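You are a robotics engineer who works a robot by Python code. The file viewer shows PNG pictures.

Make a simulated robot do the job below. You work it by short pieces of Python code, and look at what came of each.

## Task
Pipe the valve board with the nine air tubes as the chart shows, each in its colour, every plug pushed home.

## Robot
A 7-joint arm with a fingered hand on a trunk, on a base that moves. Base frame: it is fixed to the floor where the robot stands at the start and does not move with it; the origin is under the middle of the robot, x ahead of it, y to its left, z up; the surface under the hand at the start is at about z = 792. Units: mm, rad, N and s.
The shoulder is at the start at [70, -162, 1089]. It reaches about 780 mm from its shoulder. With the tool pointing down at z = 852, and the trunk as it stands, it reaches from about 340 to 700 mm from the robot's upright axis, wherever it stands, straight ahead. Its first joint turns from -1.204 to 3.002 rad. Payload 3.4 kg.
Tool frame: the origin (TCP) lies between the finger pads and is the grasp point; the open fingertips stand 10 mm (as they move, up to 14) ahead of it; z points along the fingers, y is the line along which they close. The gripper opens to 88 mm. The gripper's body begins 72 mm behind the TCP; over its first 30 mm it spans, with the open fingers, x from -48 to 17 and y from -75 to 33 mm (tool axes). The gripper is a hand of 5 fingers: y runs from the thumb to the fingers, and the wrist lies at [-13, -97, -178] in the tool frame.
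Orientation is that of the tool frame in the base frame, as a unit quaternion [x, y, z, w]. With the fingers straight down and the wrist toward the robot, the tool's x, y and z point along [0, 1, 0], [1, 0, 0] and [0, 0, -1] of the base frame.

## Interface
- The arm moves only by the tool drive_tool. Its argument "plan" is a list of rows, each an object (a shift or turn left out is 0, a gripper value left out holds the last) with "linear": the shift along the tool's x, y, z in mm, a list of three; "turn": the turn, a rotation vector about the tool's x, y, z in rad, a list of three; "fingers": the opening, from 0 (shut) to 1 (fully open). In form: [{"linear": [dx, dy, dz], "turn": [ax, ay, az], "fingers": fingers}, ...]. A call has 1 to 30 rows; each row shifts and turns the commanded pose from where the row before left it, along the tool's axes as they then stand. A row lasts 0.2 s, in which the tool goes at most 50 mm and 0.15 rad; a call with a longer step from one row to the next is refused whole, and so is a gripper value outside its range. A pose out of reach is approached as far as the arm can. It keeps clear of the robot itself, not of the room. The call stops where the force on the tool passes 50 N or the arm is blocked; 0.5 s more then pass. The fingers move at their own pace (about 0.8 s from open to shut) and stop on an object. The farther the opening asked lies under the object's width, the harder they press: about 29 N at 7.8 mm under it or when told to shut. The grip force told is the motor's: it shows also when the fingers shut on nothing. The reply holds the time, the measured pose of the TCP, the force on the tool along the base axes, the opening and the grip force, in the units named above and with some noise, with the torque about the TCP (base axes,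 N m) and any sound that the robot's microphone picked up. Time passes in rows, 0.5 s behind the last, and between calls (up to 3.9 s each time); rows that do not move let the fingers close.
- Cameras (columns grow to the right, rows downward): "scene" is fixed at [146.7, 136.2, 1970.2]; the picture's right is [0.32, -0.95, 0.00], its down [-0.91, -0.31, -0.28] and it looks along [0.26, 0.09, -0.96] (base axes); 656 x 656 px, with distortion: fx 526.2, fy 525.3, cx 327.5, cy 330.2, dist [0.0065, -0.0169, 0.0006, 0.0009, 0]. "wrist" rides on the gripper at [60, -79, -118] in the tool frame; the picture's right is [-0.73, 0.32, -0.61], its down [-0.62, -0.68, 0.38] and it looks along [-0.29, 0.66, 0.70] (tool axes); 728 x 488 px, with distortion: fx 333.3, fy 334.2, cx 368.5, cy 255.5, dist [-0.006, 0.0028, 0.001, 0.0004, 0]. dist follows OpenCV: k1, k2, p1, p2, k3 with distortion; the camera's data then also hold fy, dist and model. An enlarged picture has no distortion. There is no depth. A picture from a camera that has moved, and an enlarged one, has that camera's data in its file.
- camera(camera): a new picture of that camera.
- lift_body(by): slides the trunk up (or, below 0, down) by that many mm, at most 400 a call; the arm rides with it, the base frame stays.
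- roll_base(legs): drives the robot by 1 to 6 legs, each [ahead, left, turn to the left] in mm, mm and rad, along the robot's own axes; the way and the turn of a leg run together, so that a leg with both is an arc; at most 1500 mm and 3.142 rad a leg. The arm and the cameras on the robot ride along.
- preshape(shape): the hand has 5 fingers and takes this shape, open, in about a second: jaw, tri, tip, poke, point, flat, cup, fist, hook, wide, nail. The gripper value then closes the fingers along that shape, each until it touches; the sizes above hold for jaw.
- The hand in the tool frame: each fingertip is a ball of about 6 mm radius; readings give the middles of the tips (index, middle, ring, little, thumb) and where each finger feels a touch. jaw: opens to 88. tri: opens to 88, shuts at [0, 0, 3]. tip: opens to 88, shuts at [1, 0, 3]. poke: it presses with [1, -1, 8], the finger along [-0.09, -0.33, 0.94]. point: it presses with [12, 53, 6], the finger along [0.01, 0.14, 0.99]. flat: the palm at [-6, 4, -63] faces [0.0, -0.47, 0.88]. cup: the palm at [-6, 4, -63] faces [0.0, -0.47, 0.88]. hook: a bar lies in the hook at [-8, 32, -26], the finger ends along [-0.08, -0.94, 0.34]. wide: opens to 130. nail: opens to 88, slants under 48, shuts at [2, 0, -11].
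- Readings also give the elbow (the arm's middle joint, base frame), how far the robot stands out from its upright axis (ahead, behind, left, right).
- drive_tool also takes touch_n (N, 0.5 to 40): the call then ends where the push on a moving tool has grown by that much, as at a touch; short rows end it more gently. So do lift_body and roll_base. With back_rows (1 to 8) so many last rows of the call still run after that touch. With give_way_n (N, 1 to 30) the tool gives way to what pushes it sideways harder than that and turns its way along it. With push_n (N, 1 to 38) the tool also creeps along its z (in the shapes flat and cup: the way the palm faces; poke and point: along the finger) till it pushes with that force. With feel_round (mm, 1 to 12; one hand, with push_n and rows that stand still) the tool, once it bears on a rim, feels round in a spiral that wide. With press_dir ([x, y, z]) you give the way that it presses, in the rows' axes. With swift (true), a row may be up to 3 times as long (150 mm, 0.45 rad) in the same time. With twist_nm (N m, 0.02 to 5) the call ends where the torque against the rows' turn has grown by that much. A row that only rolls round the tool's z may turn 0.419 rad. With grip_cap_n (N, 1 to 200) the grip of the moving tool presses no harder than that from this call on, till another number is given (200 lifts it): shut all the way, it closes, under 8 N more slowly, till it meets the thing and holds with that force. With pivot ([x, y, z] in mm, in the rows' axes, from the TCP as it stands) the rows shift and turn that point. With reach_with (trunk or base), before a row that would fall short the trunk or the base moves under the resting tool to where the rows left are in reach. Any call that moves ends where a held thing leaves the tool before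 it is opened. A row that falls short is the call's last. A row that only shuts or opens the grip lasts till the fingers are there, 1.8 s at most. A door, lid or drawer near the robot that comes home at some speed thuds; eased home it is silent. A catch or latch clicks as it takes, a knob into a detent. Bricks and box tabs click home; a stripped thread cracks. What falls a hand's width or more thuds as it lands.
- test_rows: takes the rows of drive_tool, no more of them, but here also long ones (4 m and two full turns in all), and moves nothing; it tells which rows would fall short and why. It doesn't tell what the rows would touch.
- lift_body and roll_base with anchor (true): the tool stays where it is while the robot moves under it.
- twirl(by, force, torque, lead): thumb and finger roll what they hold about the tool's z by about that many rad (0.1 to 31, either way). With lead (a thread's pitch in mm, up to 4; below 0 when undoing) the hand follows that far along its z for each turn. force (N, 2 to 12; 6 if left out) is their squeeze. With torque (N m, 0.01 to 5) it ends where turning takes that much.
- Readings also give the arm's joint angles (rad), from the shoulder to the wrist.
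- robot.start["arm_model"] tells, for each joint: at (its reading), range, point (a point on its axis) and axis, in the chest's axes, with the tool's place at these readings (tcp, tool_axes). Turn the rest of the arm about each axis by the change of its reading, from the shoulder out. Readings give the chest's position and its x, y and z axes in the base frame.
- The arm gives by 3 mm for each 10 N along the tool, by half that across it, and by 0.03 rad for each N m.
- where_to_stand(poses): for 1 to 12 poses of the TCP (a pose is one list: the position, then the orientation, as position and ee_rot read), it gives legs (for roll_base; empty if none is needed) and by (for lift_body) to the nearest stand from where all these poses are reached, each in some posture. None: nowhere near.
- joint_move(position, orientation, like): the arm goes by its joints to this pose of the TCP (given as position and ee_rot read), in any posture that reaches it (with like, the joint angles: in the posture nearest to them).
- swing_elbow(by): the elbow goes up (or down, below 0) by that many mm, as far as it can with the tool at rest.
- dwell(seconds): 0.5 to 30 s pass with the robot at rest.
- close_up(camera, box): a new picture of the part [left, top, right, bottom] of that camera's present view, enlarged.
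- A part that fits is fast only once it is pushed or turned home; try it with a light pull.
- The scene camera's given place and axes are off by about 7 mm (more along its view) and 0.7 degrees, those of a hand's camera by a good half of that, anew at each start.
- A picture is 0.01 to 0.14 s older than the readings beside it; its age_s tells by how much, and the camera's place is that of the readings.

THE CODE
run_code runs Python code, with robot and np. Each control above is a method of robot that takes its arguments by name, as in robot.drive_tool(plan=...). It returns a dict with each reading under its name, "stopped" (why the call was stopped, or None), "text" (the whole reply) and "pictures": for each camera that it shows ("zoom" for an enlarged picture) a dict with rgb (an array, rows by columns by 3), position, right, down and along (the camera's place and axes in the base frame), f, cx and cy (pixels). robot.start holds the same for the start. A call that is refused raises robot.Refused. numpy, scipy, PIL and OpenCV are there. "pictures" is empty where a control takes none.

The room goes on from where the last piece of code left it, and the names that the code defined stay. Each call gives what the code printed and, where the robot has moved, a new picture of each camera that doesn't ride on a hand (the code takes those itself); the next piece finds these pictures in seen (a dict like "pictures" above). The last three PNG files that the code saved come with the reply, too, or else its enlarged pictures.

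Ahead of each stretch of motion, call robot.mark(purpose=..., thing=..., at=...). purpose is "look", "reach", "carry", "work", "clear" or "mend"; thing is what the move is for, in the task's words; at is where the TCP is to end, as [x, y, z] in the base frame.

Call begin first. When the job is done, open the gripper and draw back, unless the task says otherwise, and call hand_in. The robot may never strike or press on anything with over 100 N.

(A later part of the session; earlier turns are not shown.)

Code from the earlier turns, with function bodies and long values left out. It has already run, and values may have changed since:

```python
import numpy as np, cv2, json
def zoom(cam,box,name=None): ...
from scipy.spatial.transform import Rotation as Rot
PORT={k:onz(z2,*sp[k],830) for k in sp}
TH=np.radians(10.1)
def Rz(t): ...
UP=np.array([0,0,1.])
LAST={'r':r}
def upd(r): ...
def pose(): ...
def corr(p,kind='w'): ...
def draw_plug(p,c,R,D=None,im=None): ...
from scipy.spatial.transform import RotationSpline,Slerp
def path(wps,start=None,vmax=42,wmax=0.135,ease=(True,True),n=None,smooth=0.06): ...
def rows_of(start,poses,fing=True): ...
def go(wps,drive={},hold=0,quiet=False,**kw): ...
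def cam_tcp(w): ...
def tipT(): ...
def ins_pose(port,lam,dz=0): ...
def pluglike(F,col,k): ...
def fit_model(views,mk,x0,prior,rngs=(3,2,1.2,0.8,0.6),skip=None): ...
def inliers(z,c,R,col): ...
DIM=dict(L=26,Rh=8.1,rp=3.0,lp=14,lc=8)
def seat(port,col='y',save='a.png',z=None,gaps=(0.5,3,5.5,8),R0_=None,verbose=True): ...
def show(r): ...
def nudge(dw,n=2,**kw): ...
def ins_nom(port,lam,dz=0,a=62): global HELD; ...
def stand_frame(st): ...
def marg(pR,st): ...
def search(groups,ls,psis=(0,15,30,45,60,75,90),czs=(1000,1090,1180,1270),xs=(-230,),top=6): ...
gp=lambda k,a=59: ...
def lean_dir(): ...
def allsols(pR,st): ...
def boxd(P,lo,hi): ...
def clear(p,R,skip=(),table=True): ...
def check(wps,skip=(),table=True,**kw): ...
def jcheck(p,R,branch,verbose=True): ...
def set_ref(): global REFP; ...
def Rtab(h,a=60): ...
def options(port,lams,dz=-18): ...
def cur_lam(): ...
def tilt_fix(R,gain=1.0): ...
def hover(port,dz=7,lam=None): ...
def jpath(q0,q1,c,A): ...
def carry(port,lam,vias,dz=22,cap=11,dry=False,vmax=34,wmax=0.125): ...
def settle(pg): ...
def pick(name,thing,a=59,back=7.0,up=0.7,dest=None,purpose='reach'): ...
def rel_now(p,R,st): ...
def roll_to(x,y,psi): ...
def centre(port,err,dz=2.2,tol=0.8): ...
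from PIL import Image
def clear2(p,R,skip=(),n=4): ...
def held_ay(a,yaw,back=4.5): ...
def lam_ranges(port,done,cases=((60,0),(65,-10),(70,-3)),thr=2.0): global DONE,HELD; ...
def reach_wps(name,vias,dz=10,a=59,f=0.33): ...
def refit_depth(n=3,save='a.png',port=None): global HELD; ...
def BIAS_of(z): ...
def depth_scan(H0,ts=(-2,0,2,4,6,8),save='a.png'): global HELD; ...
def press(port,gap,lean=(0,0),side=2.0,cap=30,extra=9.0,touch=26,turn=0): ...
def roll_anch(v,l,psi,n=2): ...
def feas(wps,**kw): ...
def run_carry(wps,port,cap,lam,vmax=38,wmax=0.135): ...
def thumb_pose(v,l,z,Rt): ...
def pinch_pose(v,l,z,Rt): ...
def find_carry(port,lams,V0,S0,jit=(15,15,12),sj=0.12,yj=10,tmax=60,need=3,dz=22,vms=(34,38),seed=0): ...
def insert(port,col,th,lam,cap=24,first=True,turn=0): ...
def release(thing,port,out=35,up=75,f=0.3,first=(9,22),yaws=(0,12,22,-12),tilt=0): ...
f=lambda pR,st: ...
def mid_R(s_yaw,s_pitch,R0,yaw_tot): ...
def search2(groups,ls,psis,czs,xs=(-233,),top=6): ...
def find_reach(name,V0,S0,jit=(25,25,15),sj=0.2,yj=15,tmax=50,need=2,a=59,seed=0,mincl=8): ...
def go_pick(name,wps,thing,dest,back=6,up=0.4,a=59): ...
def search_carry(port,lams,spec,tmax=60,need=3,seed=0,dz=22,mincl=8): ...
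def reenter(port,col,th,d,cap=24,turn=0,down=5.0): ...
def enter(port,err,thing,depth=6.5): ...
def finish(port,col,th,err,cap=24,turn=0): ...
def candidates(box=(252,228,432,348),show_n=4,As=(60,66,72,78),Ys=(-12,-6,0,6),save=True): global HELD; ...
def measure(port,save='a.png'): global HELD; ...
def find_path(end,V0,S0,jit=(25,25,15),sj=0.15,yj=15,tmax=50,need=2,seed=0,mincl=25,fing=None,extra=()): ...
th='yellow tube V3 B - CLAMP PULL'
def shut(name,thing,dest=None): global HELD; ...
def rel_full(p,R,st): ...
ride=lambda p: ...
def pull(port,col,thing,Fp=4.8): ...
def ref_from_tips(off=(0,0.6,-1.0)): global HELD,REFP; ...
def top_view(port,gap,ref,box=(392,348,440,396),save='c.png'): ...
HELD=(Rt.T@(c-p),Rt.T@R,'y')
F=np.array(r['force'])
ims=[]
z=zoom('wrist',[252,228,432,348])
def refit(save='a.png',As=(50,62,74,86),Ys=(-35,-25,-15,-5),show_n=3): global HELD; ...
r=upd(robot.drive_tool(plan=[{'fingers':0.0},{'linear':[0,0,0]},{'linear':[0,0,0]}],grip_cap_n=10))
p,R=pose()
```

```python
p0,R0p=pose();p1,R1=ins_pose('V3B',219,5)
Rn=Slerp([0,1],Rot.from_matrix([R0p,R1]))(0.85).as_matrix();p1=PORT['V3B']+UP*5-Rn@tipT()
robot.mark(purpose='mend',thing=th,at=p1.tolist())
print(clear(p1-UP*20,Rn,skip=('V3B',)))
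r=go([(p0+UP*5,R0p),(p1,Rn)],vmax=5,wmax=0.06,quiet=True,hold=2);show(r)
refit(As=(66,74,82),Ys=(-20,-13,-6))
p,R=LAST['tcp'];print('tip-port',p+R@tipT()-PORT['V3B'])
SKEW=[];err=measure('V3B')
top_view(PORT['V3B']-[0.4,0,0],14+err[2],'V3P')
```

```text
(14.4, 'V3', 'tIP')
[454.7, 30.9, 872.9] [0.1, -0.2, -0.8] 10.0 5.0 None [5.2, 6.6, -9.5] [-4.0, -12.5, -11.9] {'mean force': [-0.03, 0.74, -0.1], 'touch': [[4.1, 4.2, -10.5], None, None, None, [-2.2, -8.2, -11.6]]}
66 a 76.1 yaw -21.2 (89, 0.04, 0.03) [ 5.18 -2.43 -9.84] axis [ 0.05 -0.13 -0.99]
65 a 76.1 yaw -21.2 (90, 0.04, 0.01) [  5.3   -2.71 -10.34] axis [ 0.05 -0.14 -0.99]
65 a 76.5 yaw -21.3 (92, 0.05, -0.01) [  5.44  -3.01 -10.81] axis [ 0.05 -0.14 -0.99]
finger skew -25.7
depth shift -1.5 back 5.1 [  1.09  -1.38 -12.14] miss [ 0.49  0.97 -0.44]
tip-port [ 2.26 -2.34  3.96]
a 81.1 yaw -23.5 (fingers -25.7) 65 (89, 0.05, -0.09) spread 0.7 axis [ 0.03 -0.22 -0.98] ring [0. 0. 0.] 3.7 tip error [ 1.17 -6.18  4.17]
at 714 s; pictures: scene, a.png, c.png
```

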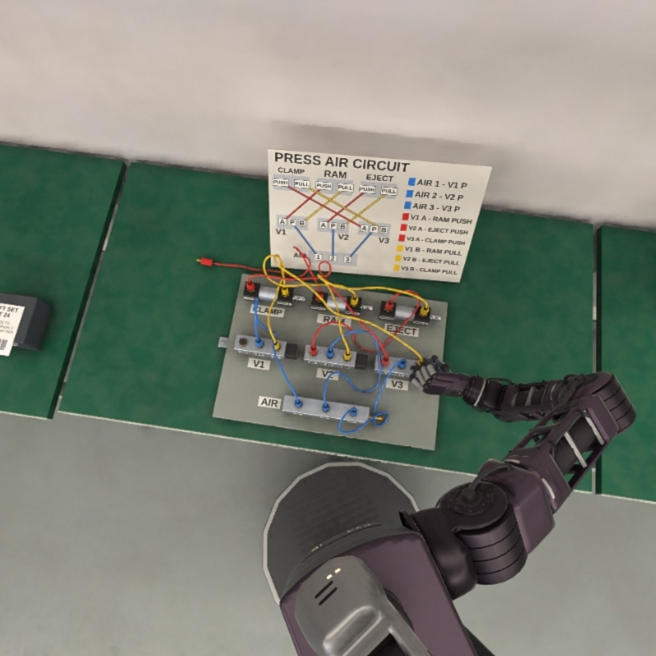

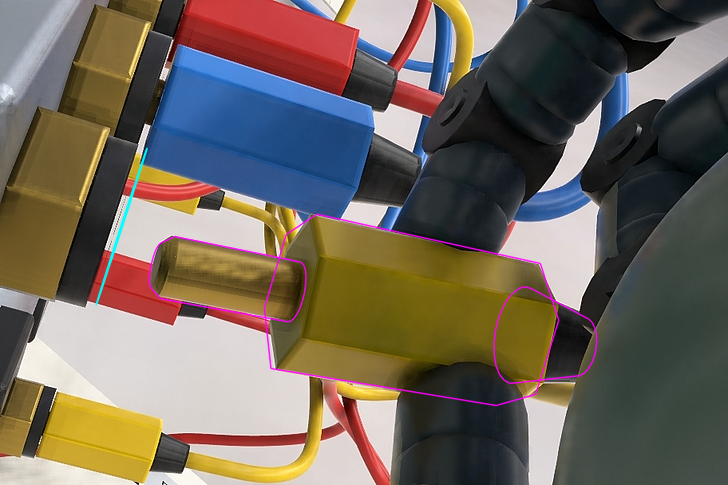

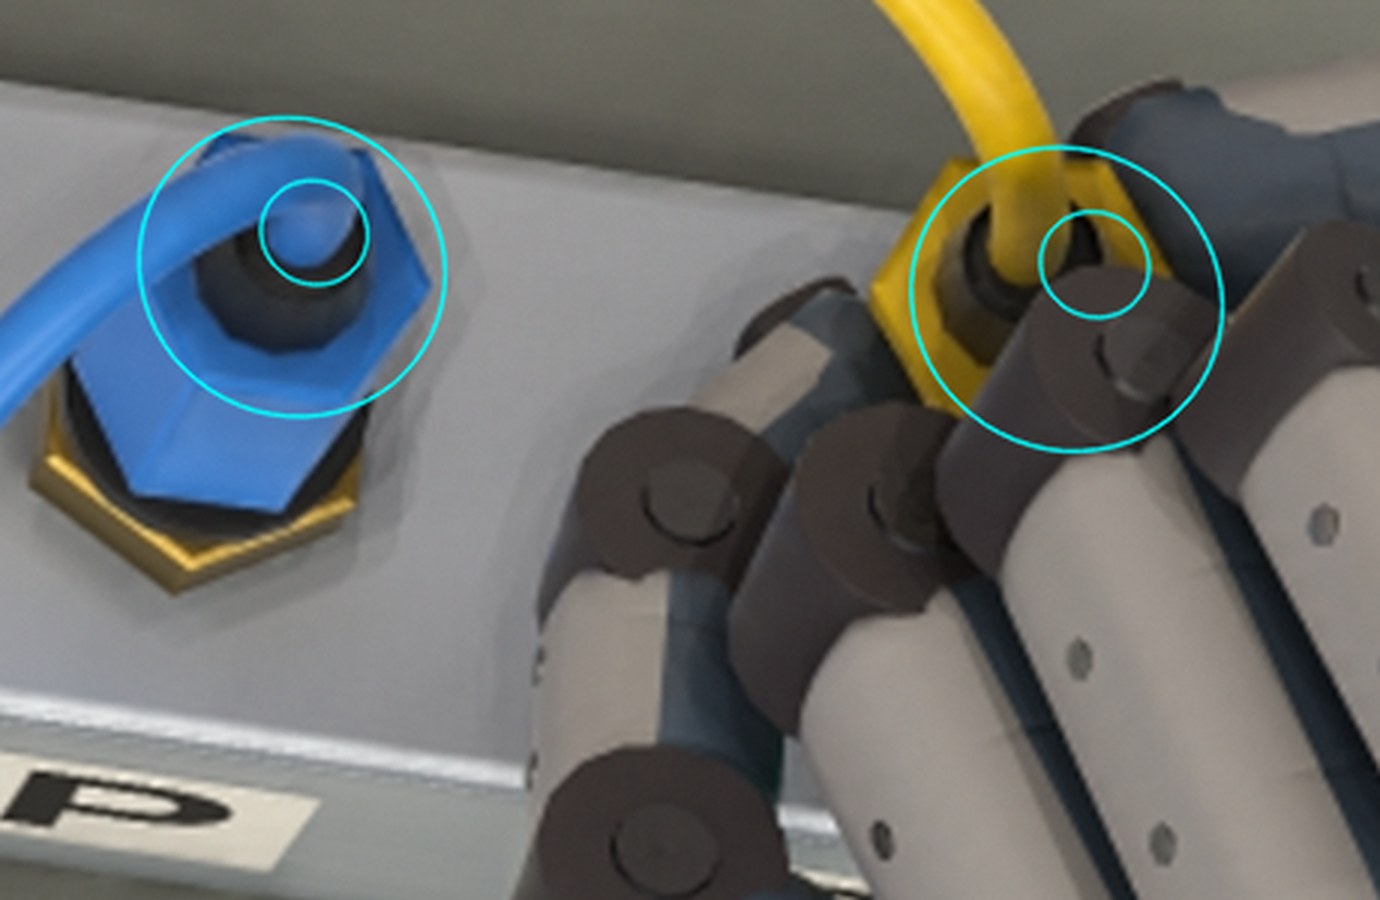

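```python
r=nudge([-1.7,3.3,-3.2],3)
refit(As=(70,76,82),Ys=(-24,-19,-14),show_n=5)
p,R=LAST['tcp'];print('tip-port',p+R@tipT()-PORT['V3B'])
z=zoom('wrist',[262,240,382,320]);Image.fromarray(np.clip(z['rgb']*1.5,0,255).astype(np.uint8)).resize((1456,970),Image.LANCZOS).save('b.png')
top_view(PORT['V3B']-[0.4,0,0],16.3,'V3P')
```

```text
[453.6, 35.1, 871.0] [-0.4, 0.5, -0.3] 10.1 5.0 None [5.2, 6.6, -9.5] [-4.0, -12.5, -11.9] {'touch': [[4.3, 3.4, -10.4], None, None, None, [-1.8, -8.4, -11.9]]}
69 a 76.0 yaw -21.2 (94, 0.05, -0.07) [  5.54  -3.22 -11.06] axis [ 0.05 -0.13 -0.99]
69 a 76.4 yaw -21.5 (95, 0.05, -0.08) [  5.61  -3.33 -11.22] axis [ 0.05 -0.14 -0.99]
68 a 76.6 yaw -21.6 (94, 0.05, -0.08) [  5.63  -3.38 -11.3 ] axis [ 0.05 -0.14 -0.99]
68 a 74.3 yaw -20.4 (93, 0.05, -0.06) [  5.45  -3.15 -11.01] axis [ 0.06 -0.1  -0.99]
68 a 76.3 yaw -21.4 (95, 0.05, -0.07) [  5.59  -3.3  -11.18] axis [ 0.05 -0.14 -0.99]
finger skew -25.7
depth shift 0.1 back 4.9 [  1.08  -1.41 -12.12] miss [ 0.48  0.94 -0.42]
tip-port [0.02 1.32 2.51]
at 715 s; pictures: scene, a.png, b.png, c.png
```

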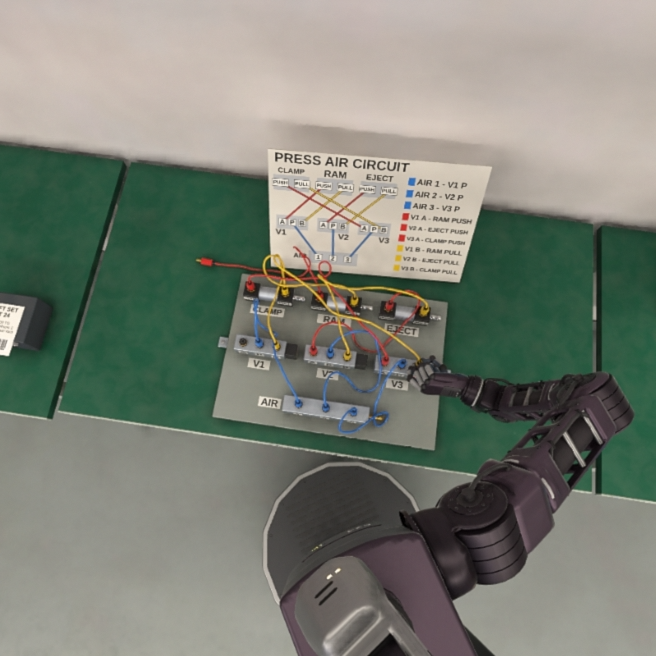

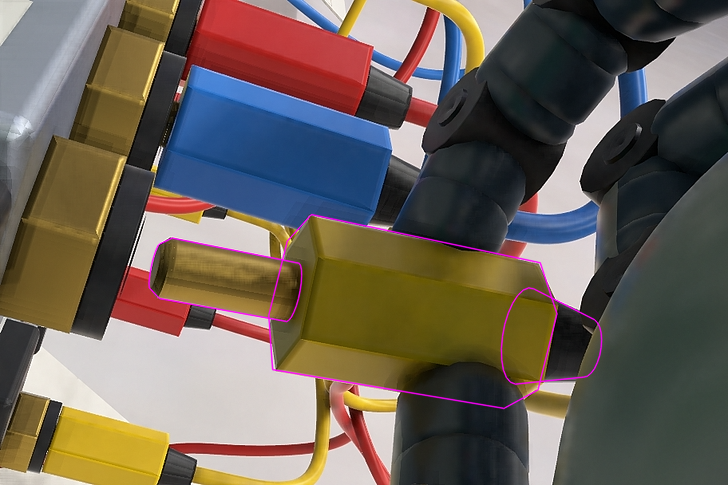

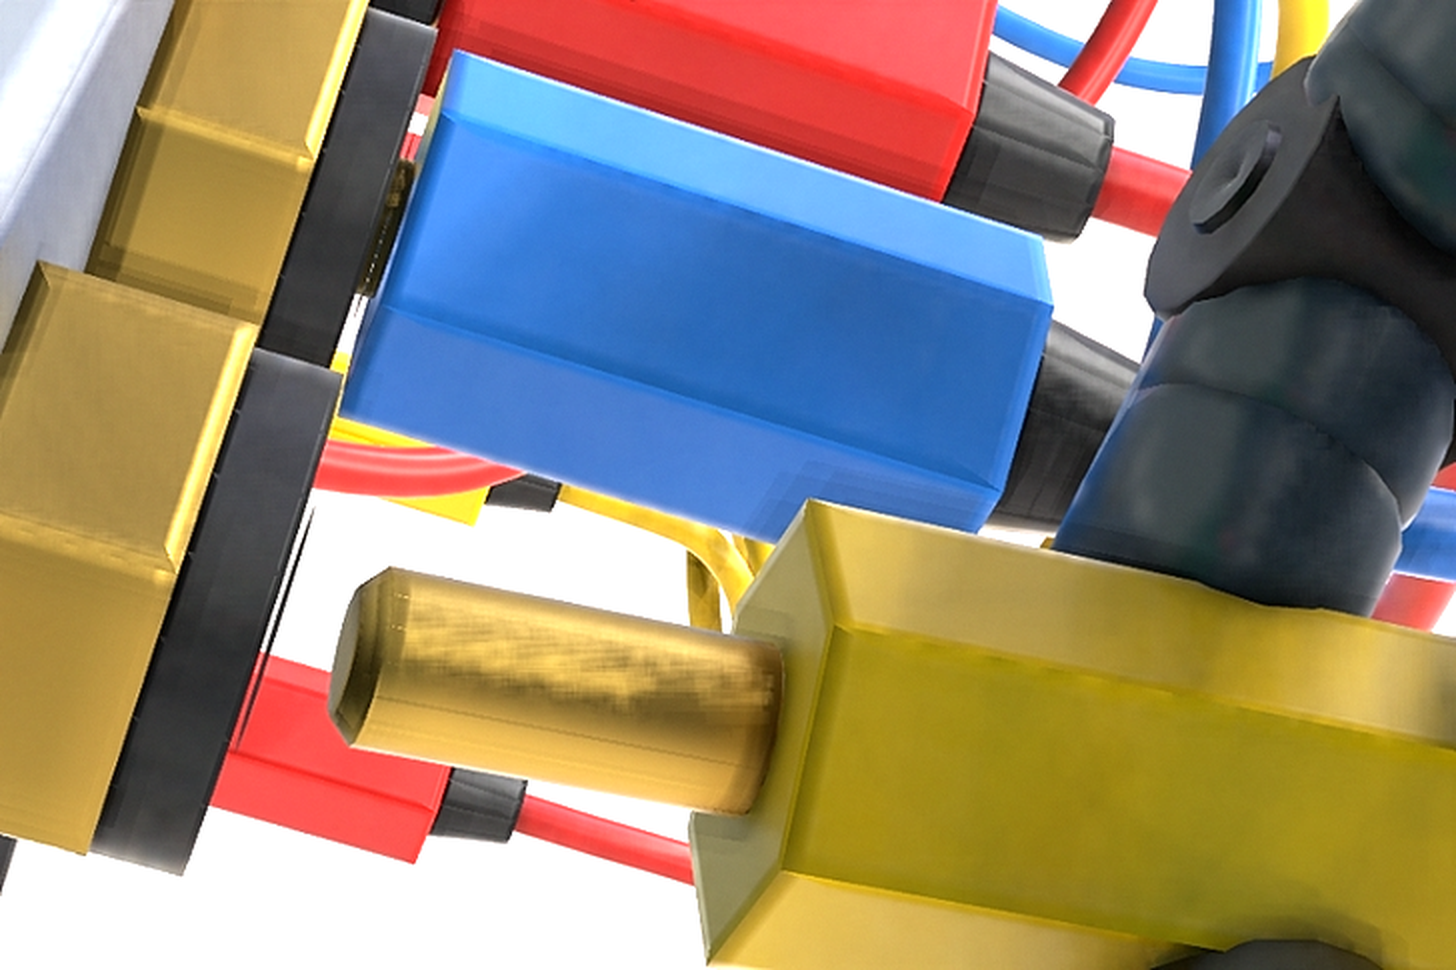

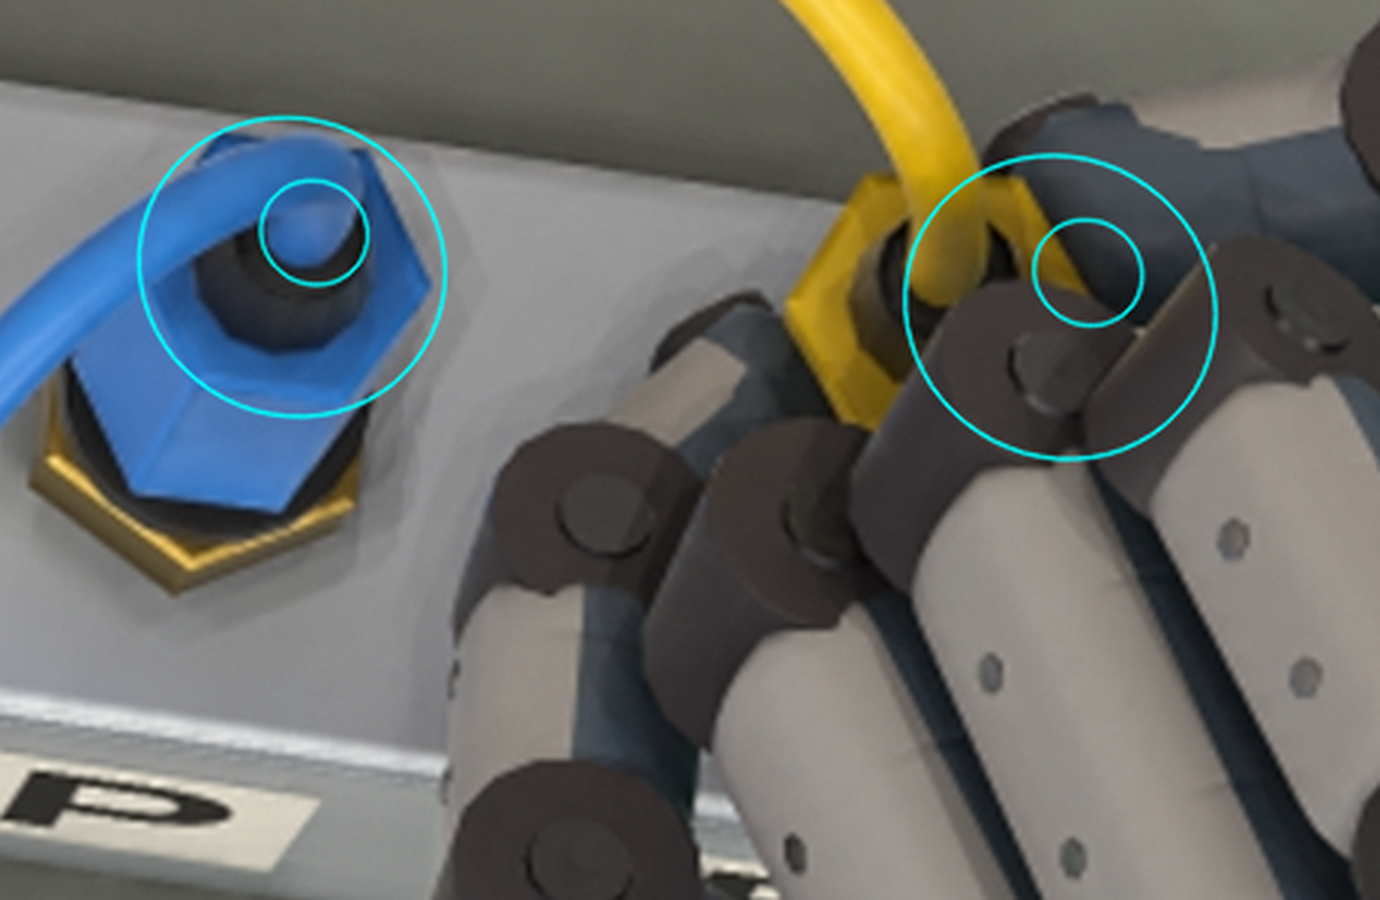

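```python
p0,R0p=pose();robot.mark(purpose='work',thing=th,at=(p0-UP*10).tolist())
D=[np.array(d) for d in ([0,-0.5,-1.6],[0,-0.2,-1.6],[0.1,-0.2,-1.8],[0.2,-0.5,-1.8],[0.2,-0.6,-1.8],[0.2,-0.6,-1.6])]
r=upd(robot.drive_tool(plan=[{'linear':(R0p.T@d).tolist()} for d in D],touch_n=4.8));show(r);print(pose()[0]-p0)
g,c,R=seat('V3B','y',save='b.png',gaps=(5,7,9,12,14))
z=zoom('wrist',[252,228,432,348]);Image.fromarray(np.clip(z['rgb']*1.3,0,255).astype(np.uint8)).save('c.png')
```

```text
[453.4, 32.4, 862.0] [-0.1, 0.5, 2.1] 9.7 5.0 stopped in row 6: the force on the tool changed by as much as was asked; the commanded pose now lies on the row's line, as far along as the tool got [5.2, 6.6, -9.5] [-4.0, -12.5, -11.9] {'touch': [[3.1, 4.3, -10.4], None, None, None, [-3.2, -7.5, -12.0]], 'stopped in row 6': "the force on the tool changed by as much as was asked; the commanded pose now lies on the row's line, as far along as the tool got"}
[-0.2 -2.7 -9. ]
gap 11.1 lean of top (deg) [-2.24  4.62] shift [-0.33  0.14] (61, 0.04, -0.11) [(48, 11.1), (47, 10.0), (46, 11.9), (46, 8.7)]
at 717 s; pictures: scene, b.png, c.png
```

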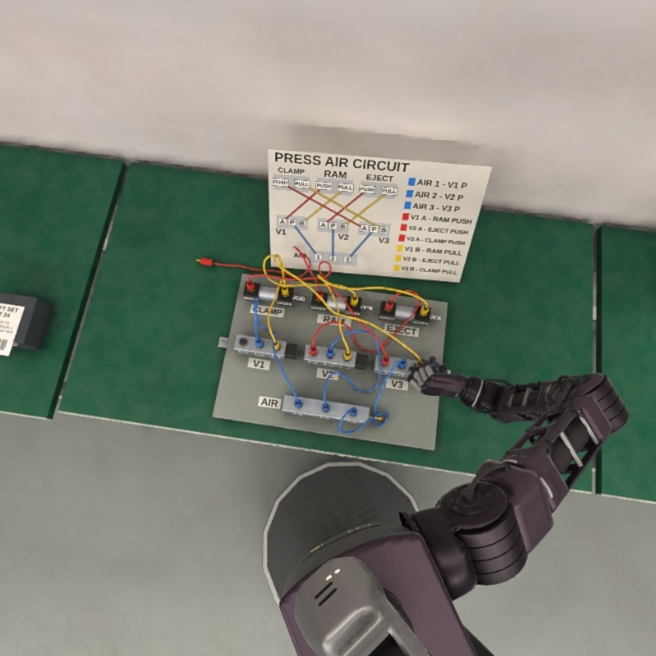

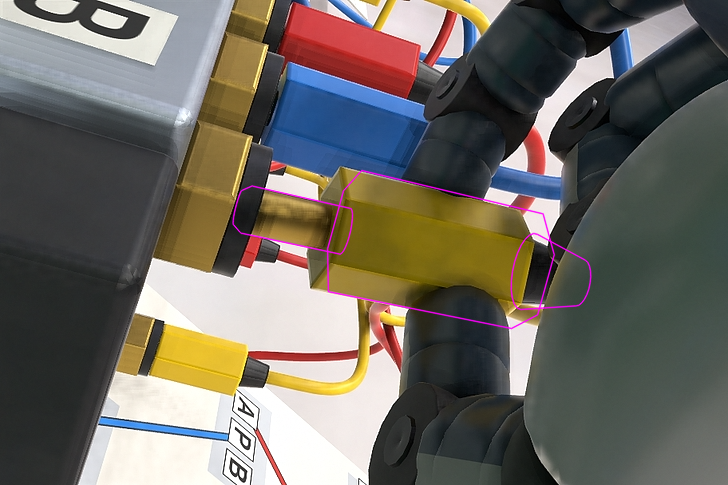

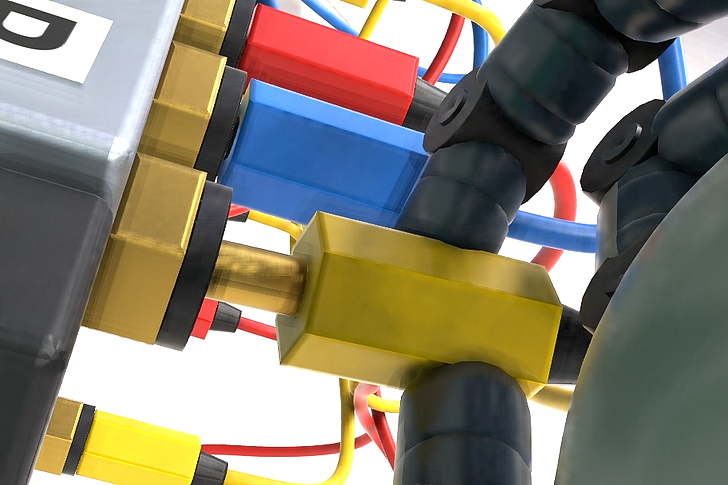

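```python
robot.mark(purpose='mend',thing=th,at=(pose()[0]-UP*3).tolist())
r=nudge([1.0,-1.6,-3.6],3,touch_n=7)
z=zoom('wrist',[252,228,432,348]);Image.fromarray(np.clip(z['rgb']*1.3,0,255).astype(np.uint8)).save('c.png')
```

```text
[451.9, 31.3, 859.8] [-1.2, 1.0, 3.6] 9.9 4.7 None [5.2, 6.6, -9.5] [-4.0, -12.5, -11.9] {'touch': [[4.7, 3.9, -10.5], None, None, None, [-2.1, -7.4, -12.0]]}
at 718 s; pictures: scene, c.png
```

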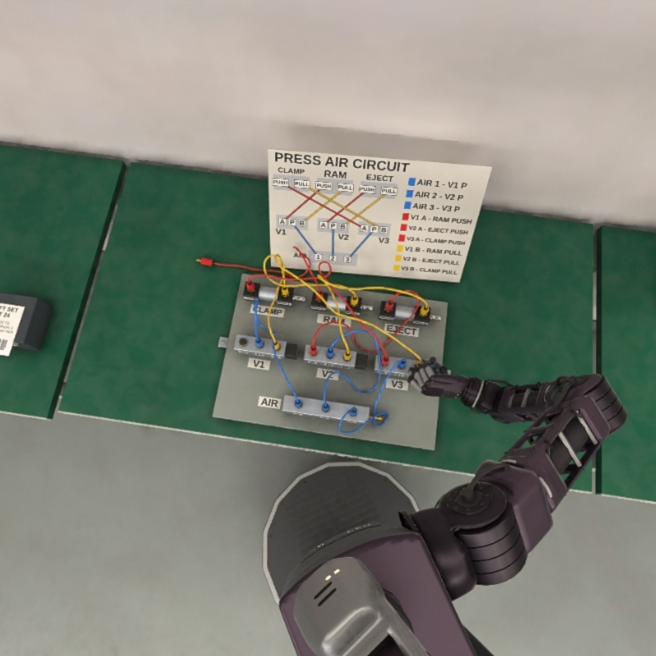

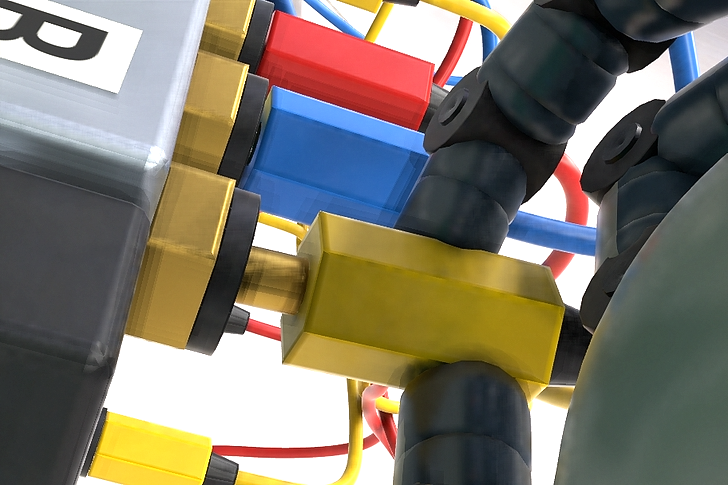

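```python
p0,R0p=pose();HELD=held_ay(67,0,back=5.5);HELD=(HELD[0]+[0,0,-0.8],HELD[1],'y')
rows=[{'linear':(R0p.T@np.array([0,0,1.0])).tolist(),'fingers':0.2},{'linear':(R0p.T@np.array([0,0,0.5])).tolist(),'fingers':0.28}]
p1,R1=ins_pose('V3B',221,-14+7.0)
st,ps=path([(p1,R1,0.28)],start=(p0+UP*0.3+[0.2,-0.2,0],R0p),vmax=6,wmax=0.07);ps=[(q,Rq,0.28) for q,Rq,_ in ps]
robot.mark(purpose='mend',thing=th,at=p1.tolist())
r=upd(robot.drive_tool(plan=rows+rows_of(st,ps)+[{'linear':[0,0,0]}]));LAST['f']=0.28;show(r);print(pose()[0]-p1)
g,c,R=seat('V3B','y',save='b.png',gaps=(5,7,9))
p,Rt=pose();print('plug in tool',Rt.T@(c-p),'pinch on axis',Rt.T@(c-5.5*R[:,2]-p),'hex x heading',(np.degrees(np.arctan2(R[1,0],R[0,0])-TH))%60)
top_view(PORT['V3B']-[0.4,0,0],7,'V3P')
```

```text
[456.1, 30.4, 860.2] [-0.2, -1.0, 0.2] 0.0 24.7 None [1.3, 18.4, -10.3] [1.8, -18.8, -12.3] {}
[ 2.4  -0.61 -0.91]
gap 5.5 lean of top (deg) [2.36 5.09] shift [-0.5   0.17] (82, 0.05, -0.04) [(67, 5.5), (67, 5.6), (66, 5.5), (66, 5.5)]
plug in tool [ 7.97  0.57 -9.38] pinch on axis [  2.73   0.74 -11.04] hex x heading 36.5738866088237
at 722 s; pictures: scene, b.png, c.png
```

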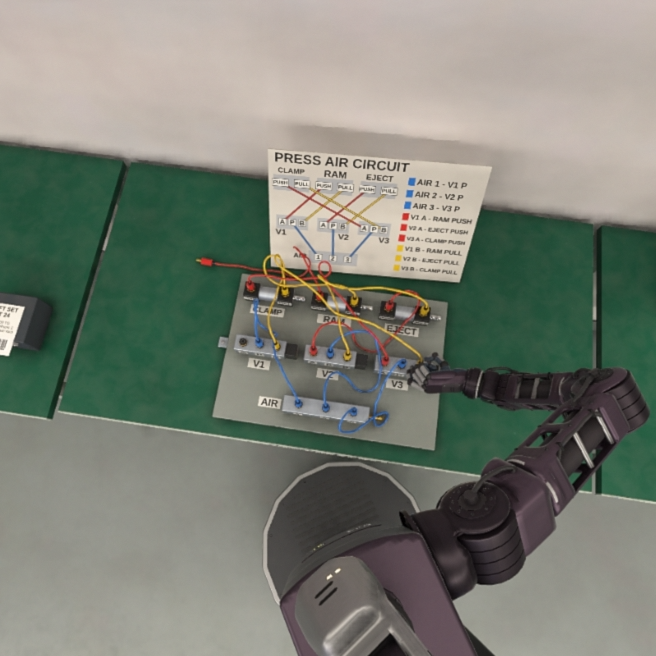

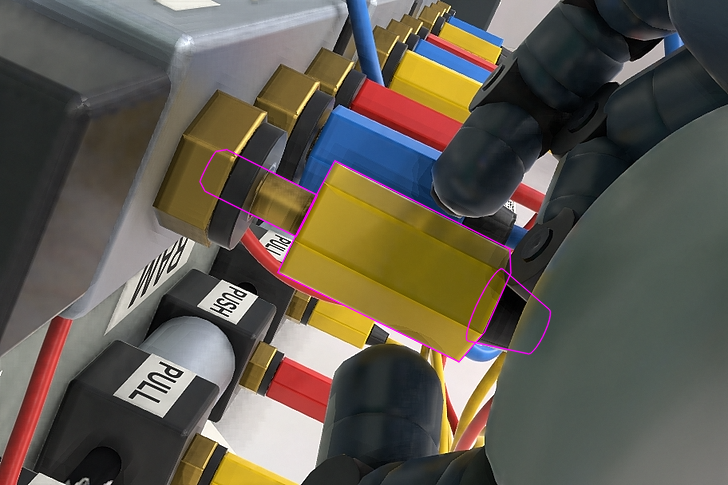

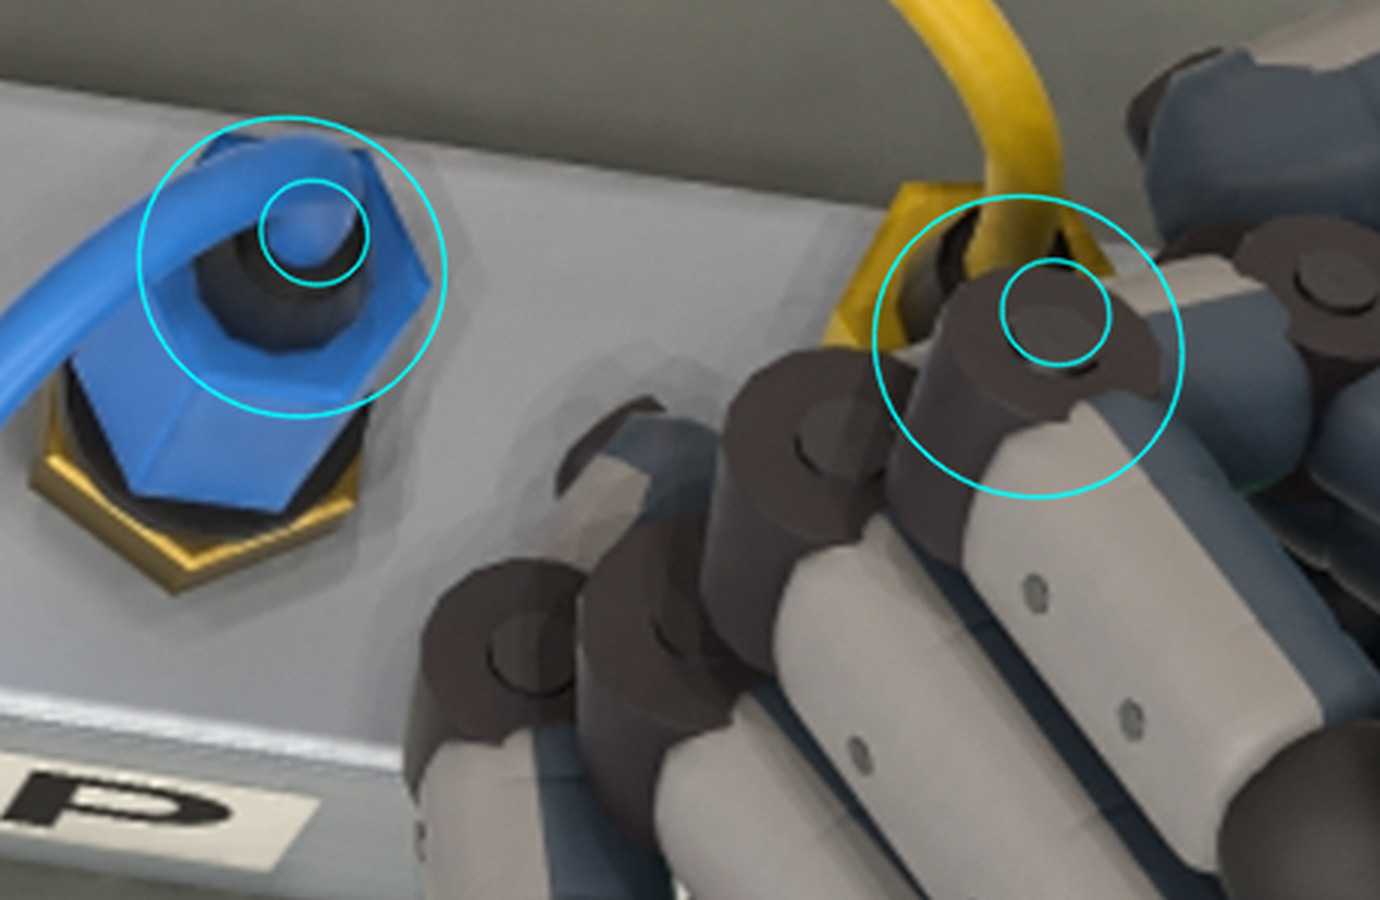

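```python
r=upd(robot.drive_tool(plan=[{'fingers':0.0},{'linear':[0,0,0]},{'linear':[0,0,0]}],grip_cap_n=18));LAST['f']=0;show(r)
g,c,R=seat('V3B','y',save='a.png',gaps=(5,7,9))
p,Rt=pose();HELD=(Rt.T@(c-p),Rt.T@R,'y');set_ref()
lean=np.degrees(-R[:2,2])
if 4<g<9 and np.linalg.norm(lean)<8:
    robot.mark(purpose='work',thing=th,at=(pose()[0]-UP*8).tolist())
    r=press('V3B',6.5,0.9*lean,side=1.2,cap=20,extra=9.5,turn=0)
    z=zoom('wrist',[272,238,392,318]);Image.fromarray(np.clip(z['rgb']*1.5,0,255).astype(np.uint8)).save('b.png')
    g,c,R=seat('V3B','y',save='c.png',gaps=(0,2));print(r['torque'])
```

```text
[456.1, 30.7, 860.3] [0.4, 1.4, 0.3] 17.8 8.3 None [2.7, 9.2, -10.9] [1.2, -12.0, -12.3] {'mean force': [-0.16, 0.45, 0.3], 'touch': [[3.3, 6.8, -10.6], None, None, None, [1.7, -7.8, -11.3]]}
gap 5.5 lean of top (deg) [3.71 2.27] shift [-0.39  0.08] (62, 0.04, -0.05) [(56, 5.5), (55, 5.5), (55, 5.5), (55, 5.5)]
pinch on axis [  2.62  -0.78 -11.93] behind centre 6.1
[455.1, 30.1, 850.7] [-2.2, 1.5, 19.3] 19.8 8.3 None [2.7, 9.2, -10.9] [-0.6, -11.9, -13.8] {'touch': [[4.0, 6.3, -9.6], None, None, None, [1.2, -8.4, -10.8]], 'heard': 'snap'}
gap -0.8 lean of top (deg) [0.66 1.1 ] shift [0.   0.05] (55, 0.06, -0.05) [(38, -0.8), (37, -0.8), (36, -0.8), (36, -0.8)]
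[-0.11, 0.15, -0.03]
at 726 s; pictures: scene, a.png, b.png, c.png
```

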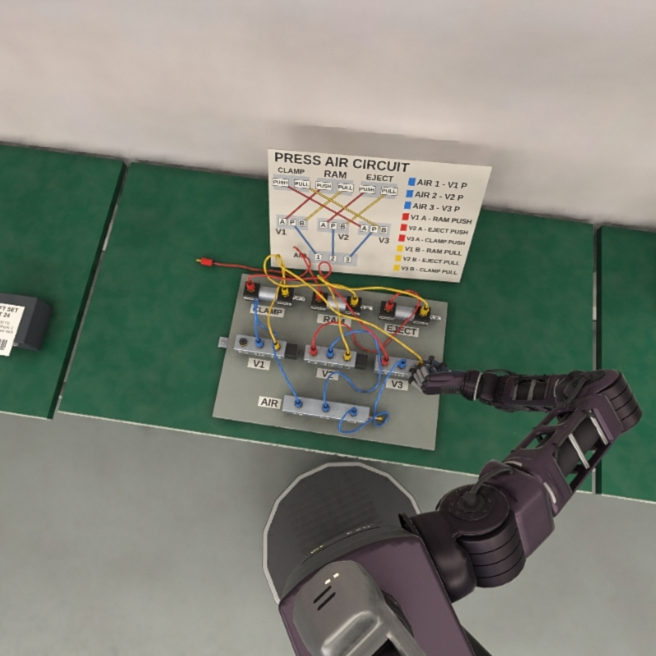

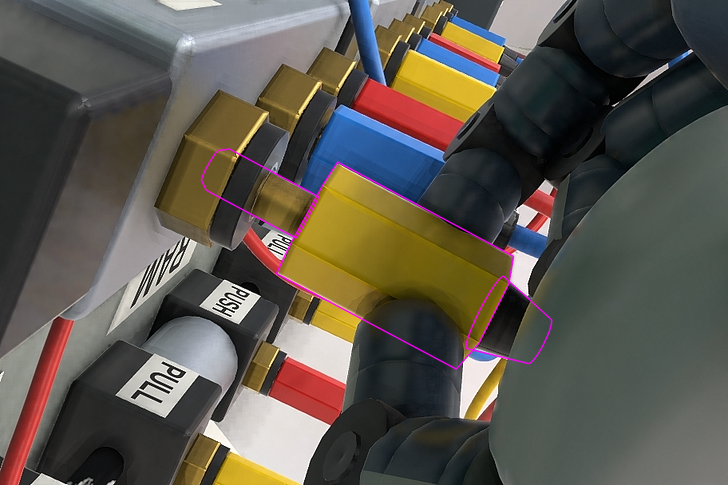

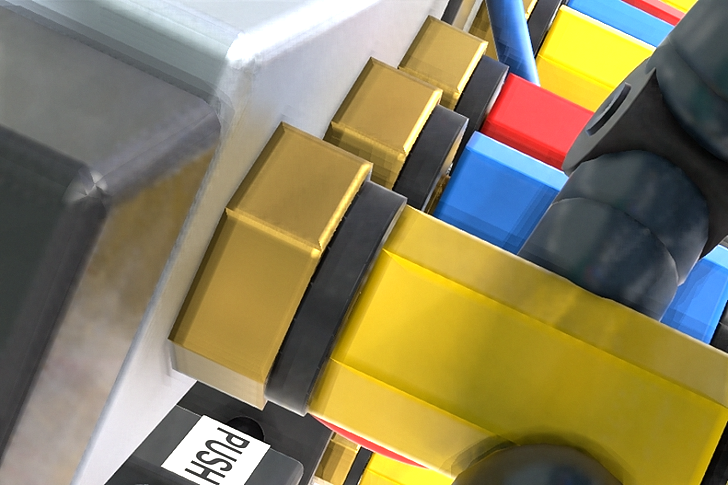

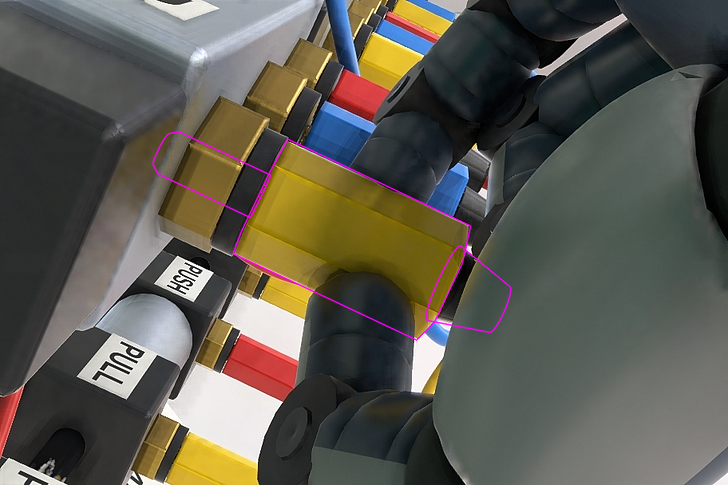

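```python
def gap_pic():
    z=zoom('wrist',[272,238,392,318]);return np.clip(z['rgb']*1.5,0,255).astype(np.uint8)[:,120:540]
F=np.array(r['force']);robot.mark(purpose='work',thing=th,at=(pose()[0]+[0,0,4]).tolist())
r=nudge([-0.4,0.2,F[2]*0.36],4)
r=nudge([0.2*r['force'][0],0.2*r['force'][1],max(0.3,(r['force'][2]+1)*0.36)],2,grip_cap_n=13)
ims=[gap_pic()]
for i in range(2):
    if r['force'][2]<-4.6:break
    r=nudge([0.2*r['force'][0],0.2*r['force'][1],min(1.5,(r['force'][2]+5.8)*0.40)],2);ims.append(gap_pic())
Image.fromarray(np.hstack(ims)).save('a.png')
```

```text
[456.0, 31.0, 853.2] [-1.9, 1.4, 1.0] 19.7 8.3 None [2.7, 9.2, -10.9] [2.1, -12.0, -12.0] {'touch': [[3.5, 6.3, -10.2], None, None, None, [1.6, -8.5, -11.0]]}
[455.6, 30.6, 852.7] [-1.0, 2.3, 3.0] 13.9 8.3 None [2.7, 9.2, -10.9] [1.7, -12.0, -11.6] {'touch': [[3.2, 6.0, -10.0], None, None, None, [0.7, -8.1, -12.6]]}
[455.0, 29.6, 853.8] [-0.4, 3.2, 0.2] 13.3 8.3 None [4.7, 8.7, -9.7] [0.6, -11.9, -13.2] {'touch': [[6.8, 6.5, -7.6], None, None, None, [1.9, -8.0, -12.2]]}
[454.7, 30.2, 855.7] [-0.6, 2.0, 0.0] 13.3 8.3 None [4.7, 8.7, -9.7] [1.6, -12.1, -11.8] {'touch': [[5.8, 5.9, -8.3], None, None, None, [2.3, -7.9, -12.1]]}
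at 729 s; pictures: scene, a.png
```

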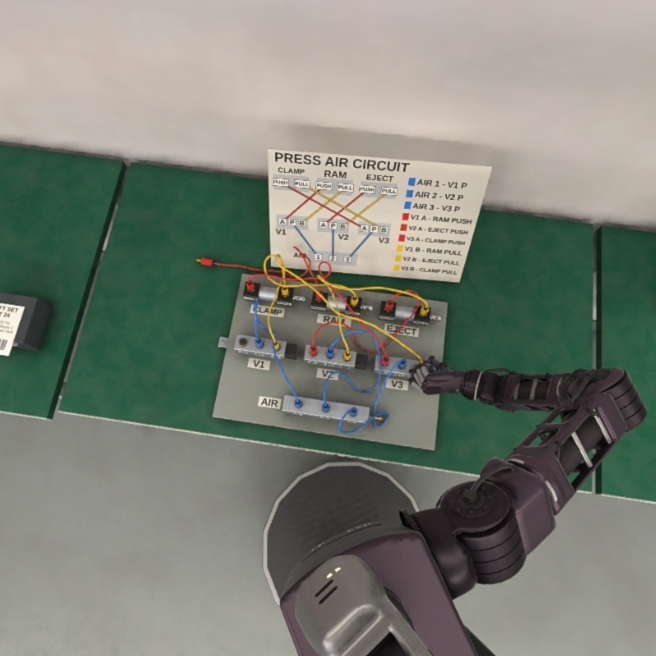

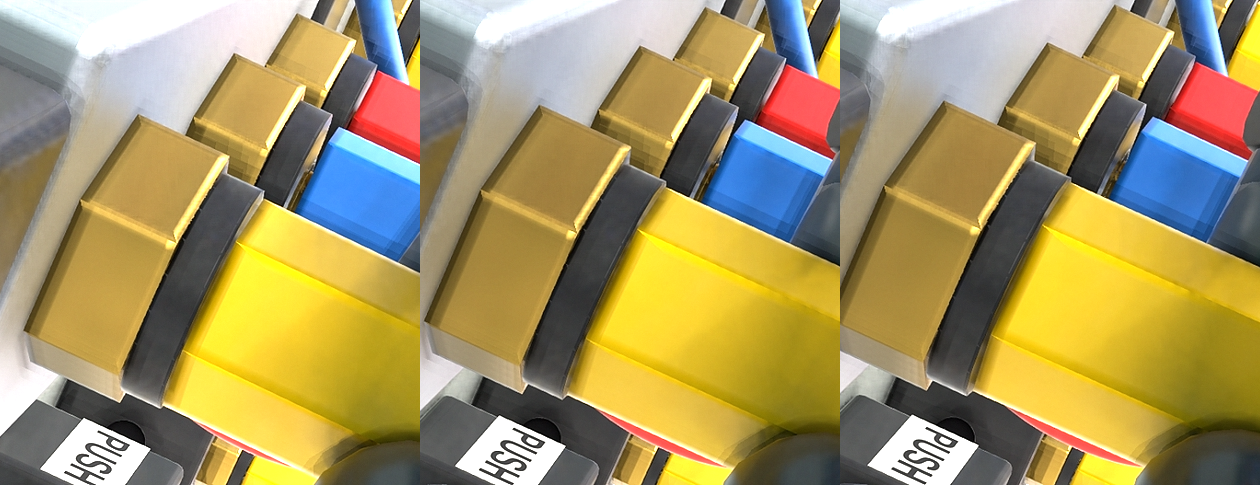

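```python
ims=[]
for i in range(3):
    if r['force'][2]<-4.6:break
    r=nudge([0.2*r['force'][0],0.2*r['force'][1],min(1.4,(r['force'][2]+5.8)*0.40)],2);ims.append(gap_pic())
Image.fromarray(np.hstack(ims)).save('a.png')
```

```text
[453.9, 30.9, 856.7] [0.7, 0.7, -2.5] 13.3 8.2 None [4.7, 8.7, -9.7] [1.6, -12.1, -11.8] {'touch': [[5.6, 5.8, -8.2], None, None, None, [3.1, -8.6, -12.5]]}
[454.2, 31.6, 857.4] [0.4, -0.1, -3.9] 12.7 8.2 None [4.7, 8.7, -9.7] [2.9, -12.5, -11.7] {'touch': [[6.1, 6.6, -8.5], None, None, None, [3.1, -8.2, -11.9]]}
[454.4, 31.8, 858.1] [-0.2, 0.0, -3.6] 12.9 8.1 None [4.7, 8.7, -9.7] [2.9, -12.5, -11.7] {'touch': [[6.1, 6.3, -8.3], None, None, None, [2.9, -8.3, -12.0]]}
at 731 s; pictures: scene, a.png
```

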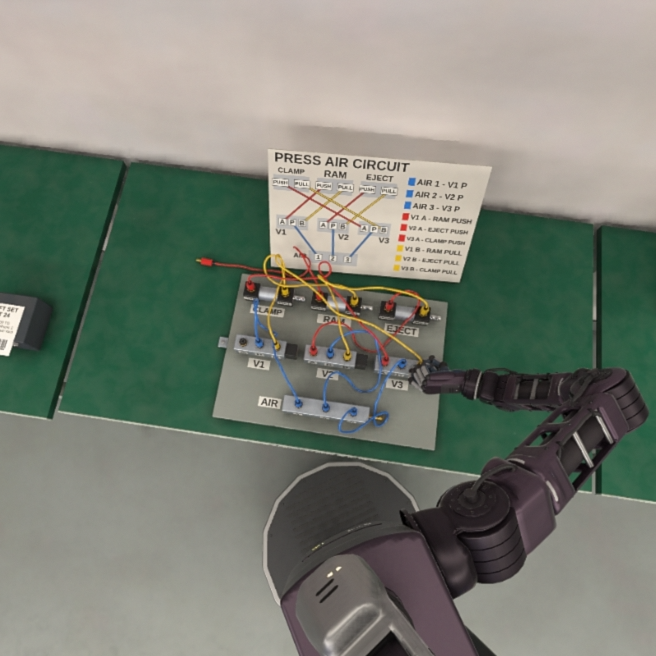

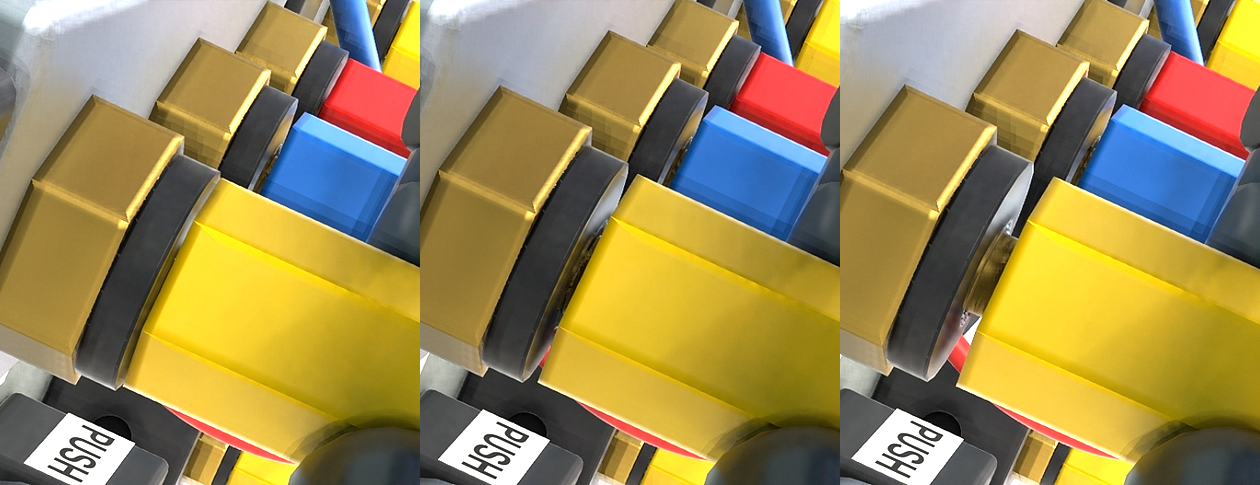

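```python
robot.mark(purpose='work',thing=th,at=(pose()[0]-UP*5).tolist())
r=press('V3B',2.6,np.array([0.,2.0]),side=0.8,cap=19,extra=11.5,turn=0)
ims=[gap_pic()]
F=np.array(r['force'])
r=nudge([0.1*F[0],0.1*F[1],F[2]*0.40],4);ims.append(gap_pic())
Image.fromarray(np.hstack(ims)).save('a.png')
```

```text
[454.1, 31.1, 851.1] [-1.0, 0.0, 13.3] 18.8 7.1 None [2.9, 9.3, -9.7] [-2.4, -12.1, -12.5] {'touch': [[2.8, 6.3, -10.3], None, None, None, [-1.0, -8.9, -10.8]]}
[453.4, 31.1, 852.3] [-2.1, 0.8, 5.6] 19.0 7.0 None [2.3, 7.8, -10.9] [-0.3, -11.1, -11.8] {'touch': [[3.5, 5.8, -9.9], None, None, None, [0.1, -7.6, -11.5]]}
at 734 s; pictures: scene, a.png
```

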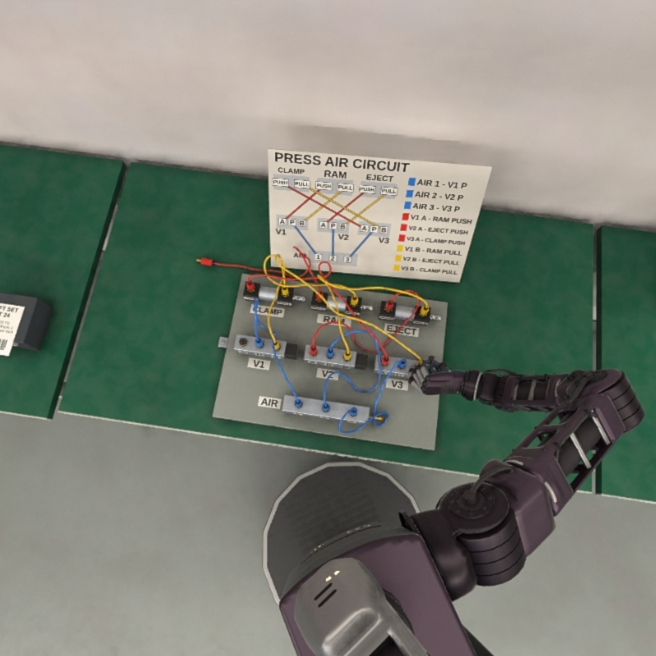

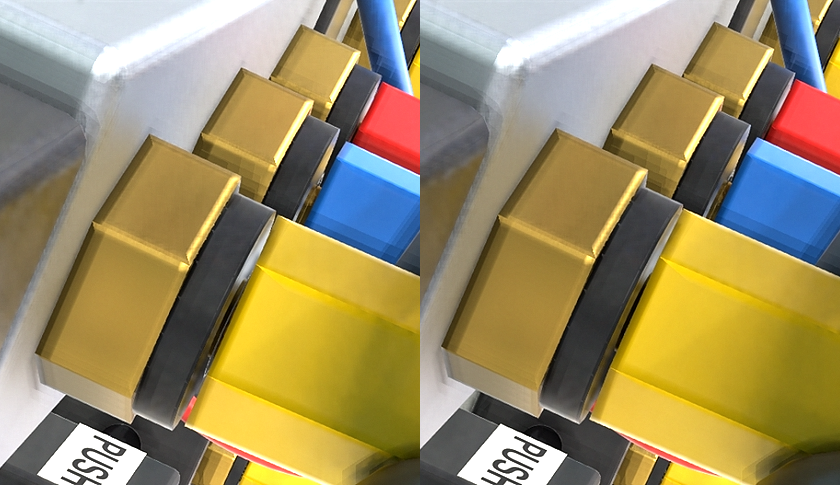

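```python
r=nudge([1.2,-2.0,-3.0],3)
ims=[gap_pic()]
Image.fromarray(np.hstack(ims)).resize((840,970),Image.LANCZOS).save('a.png')
```

```text
[454.4, 30.9, 851.7] [-0.9, 2.4, 10.2] 19.1 7.0 None [3.5, 9.9, -10.4] [-0.3, -11.1, -11.8] {'touch': [[3.3, 6.4, -10.1], None, None, None, [0.0, -7.7, -11.8]]}
at 735 s; pictures: scene, a.png
```

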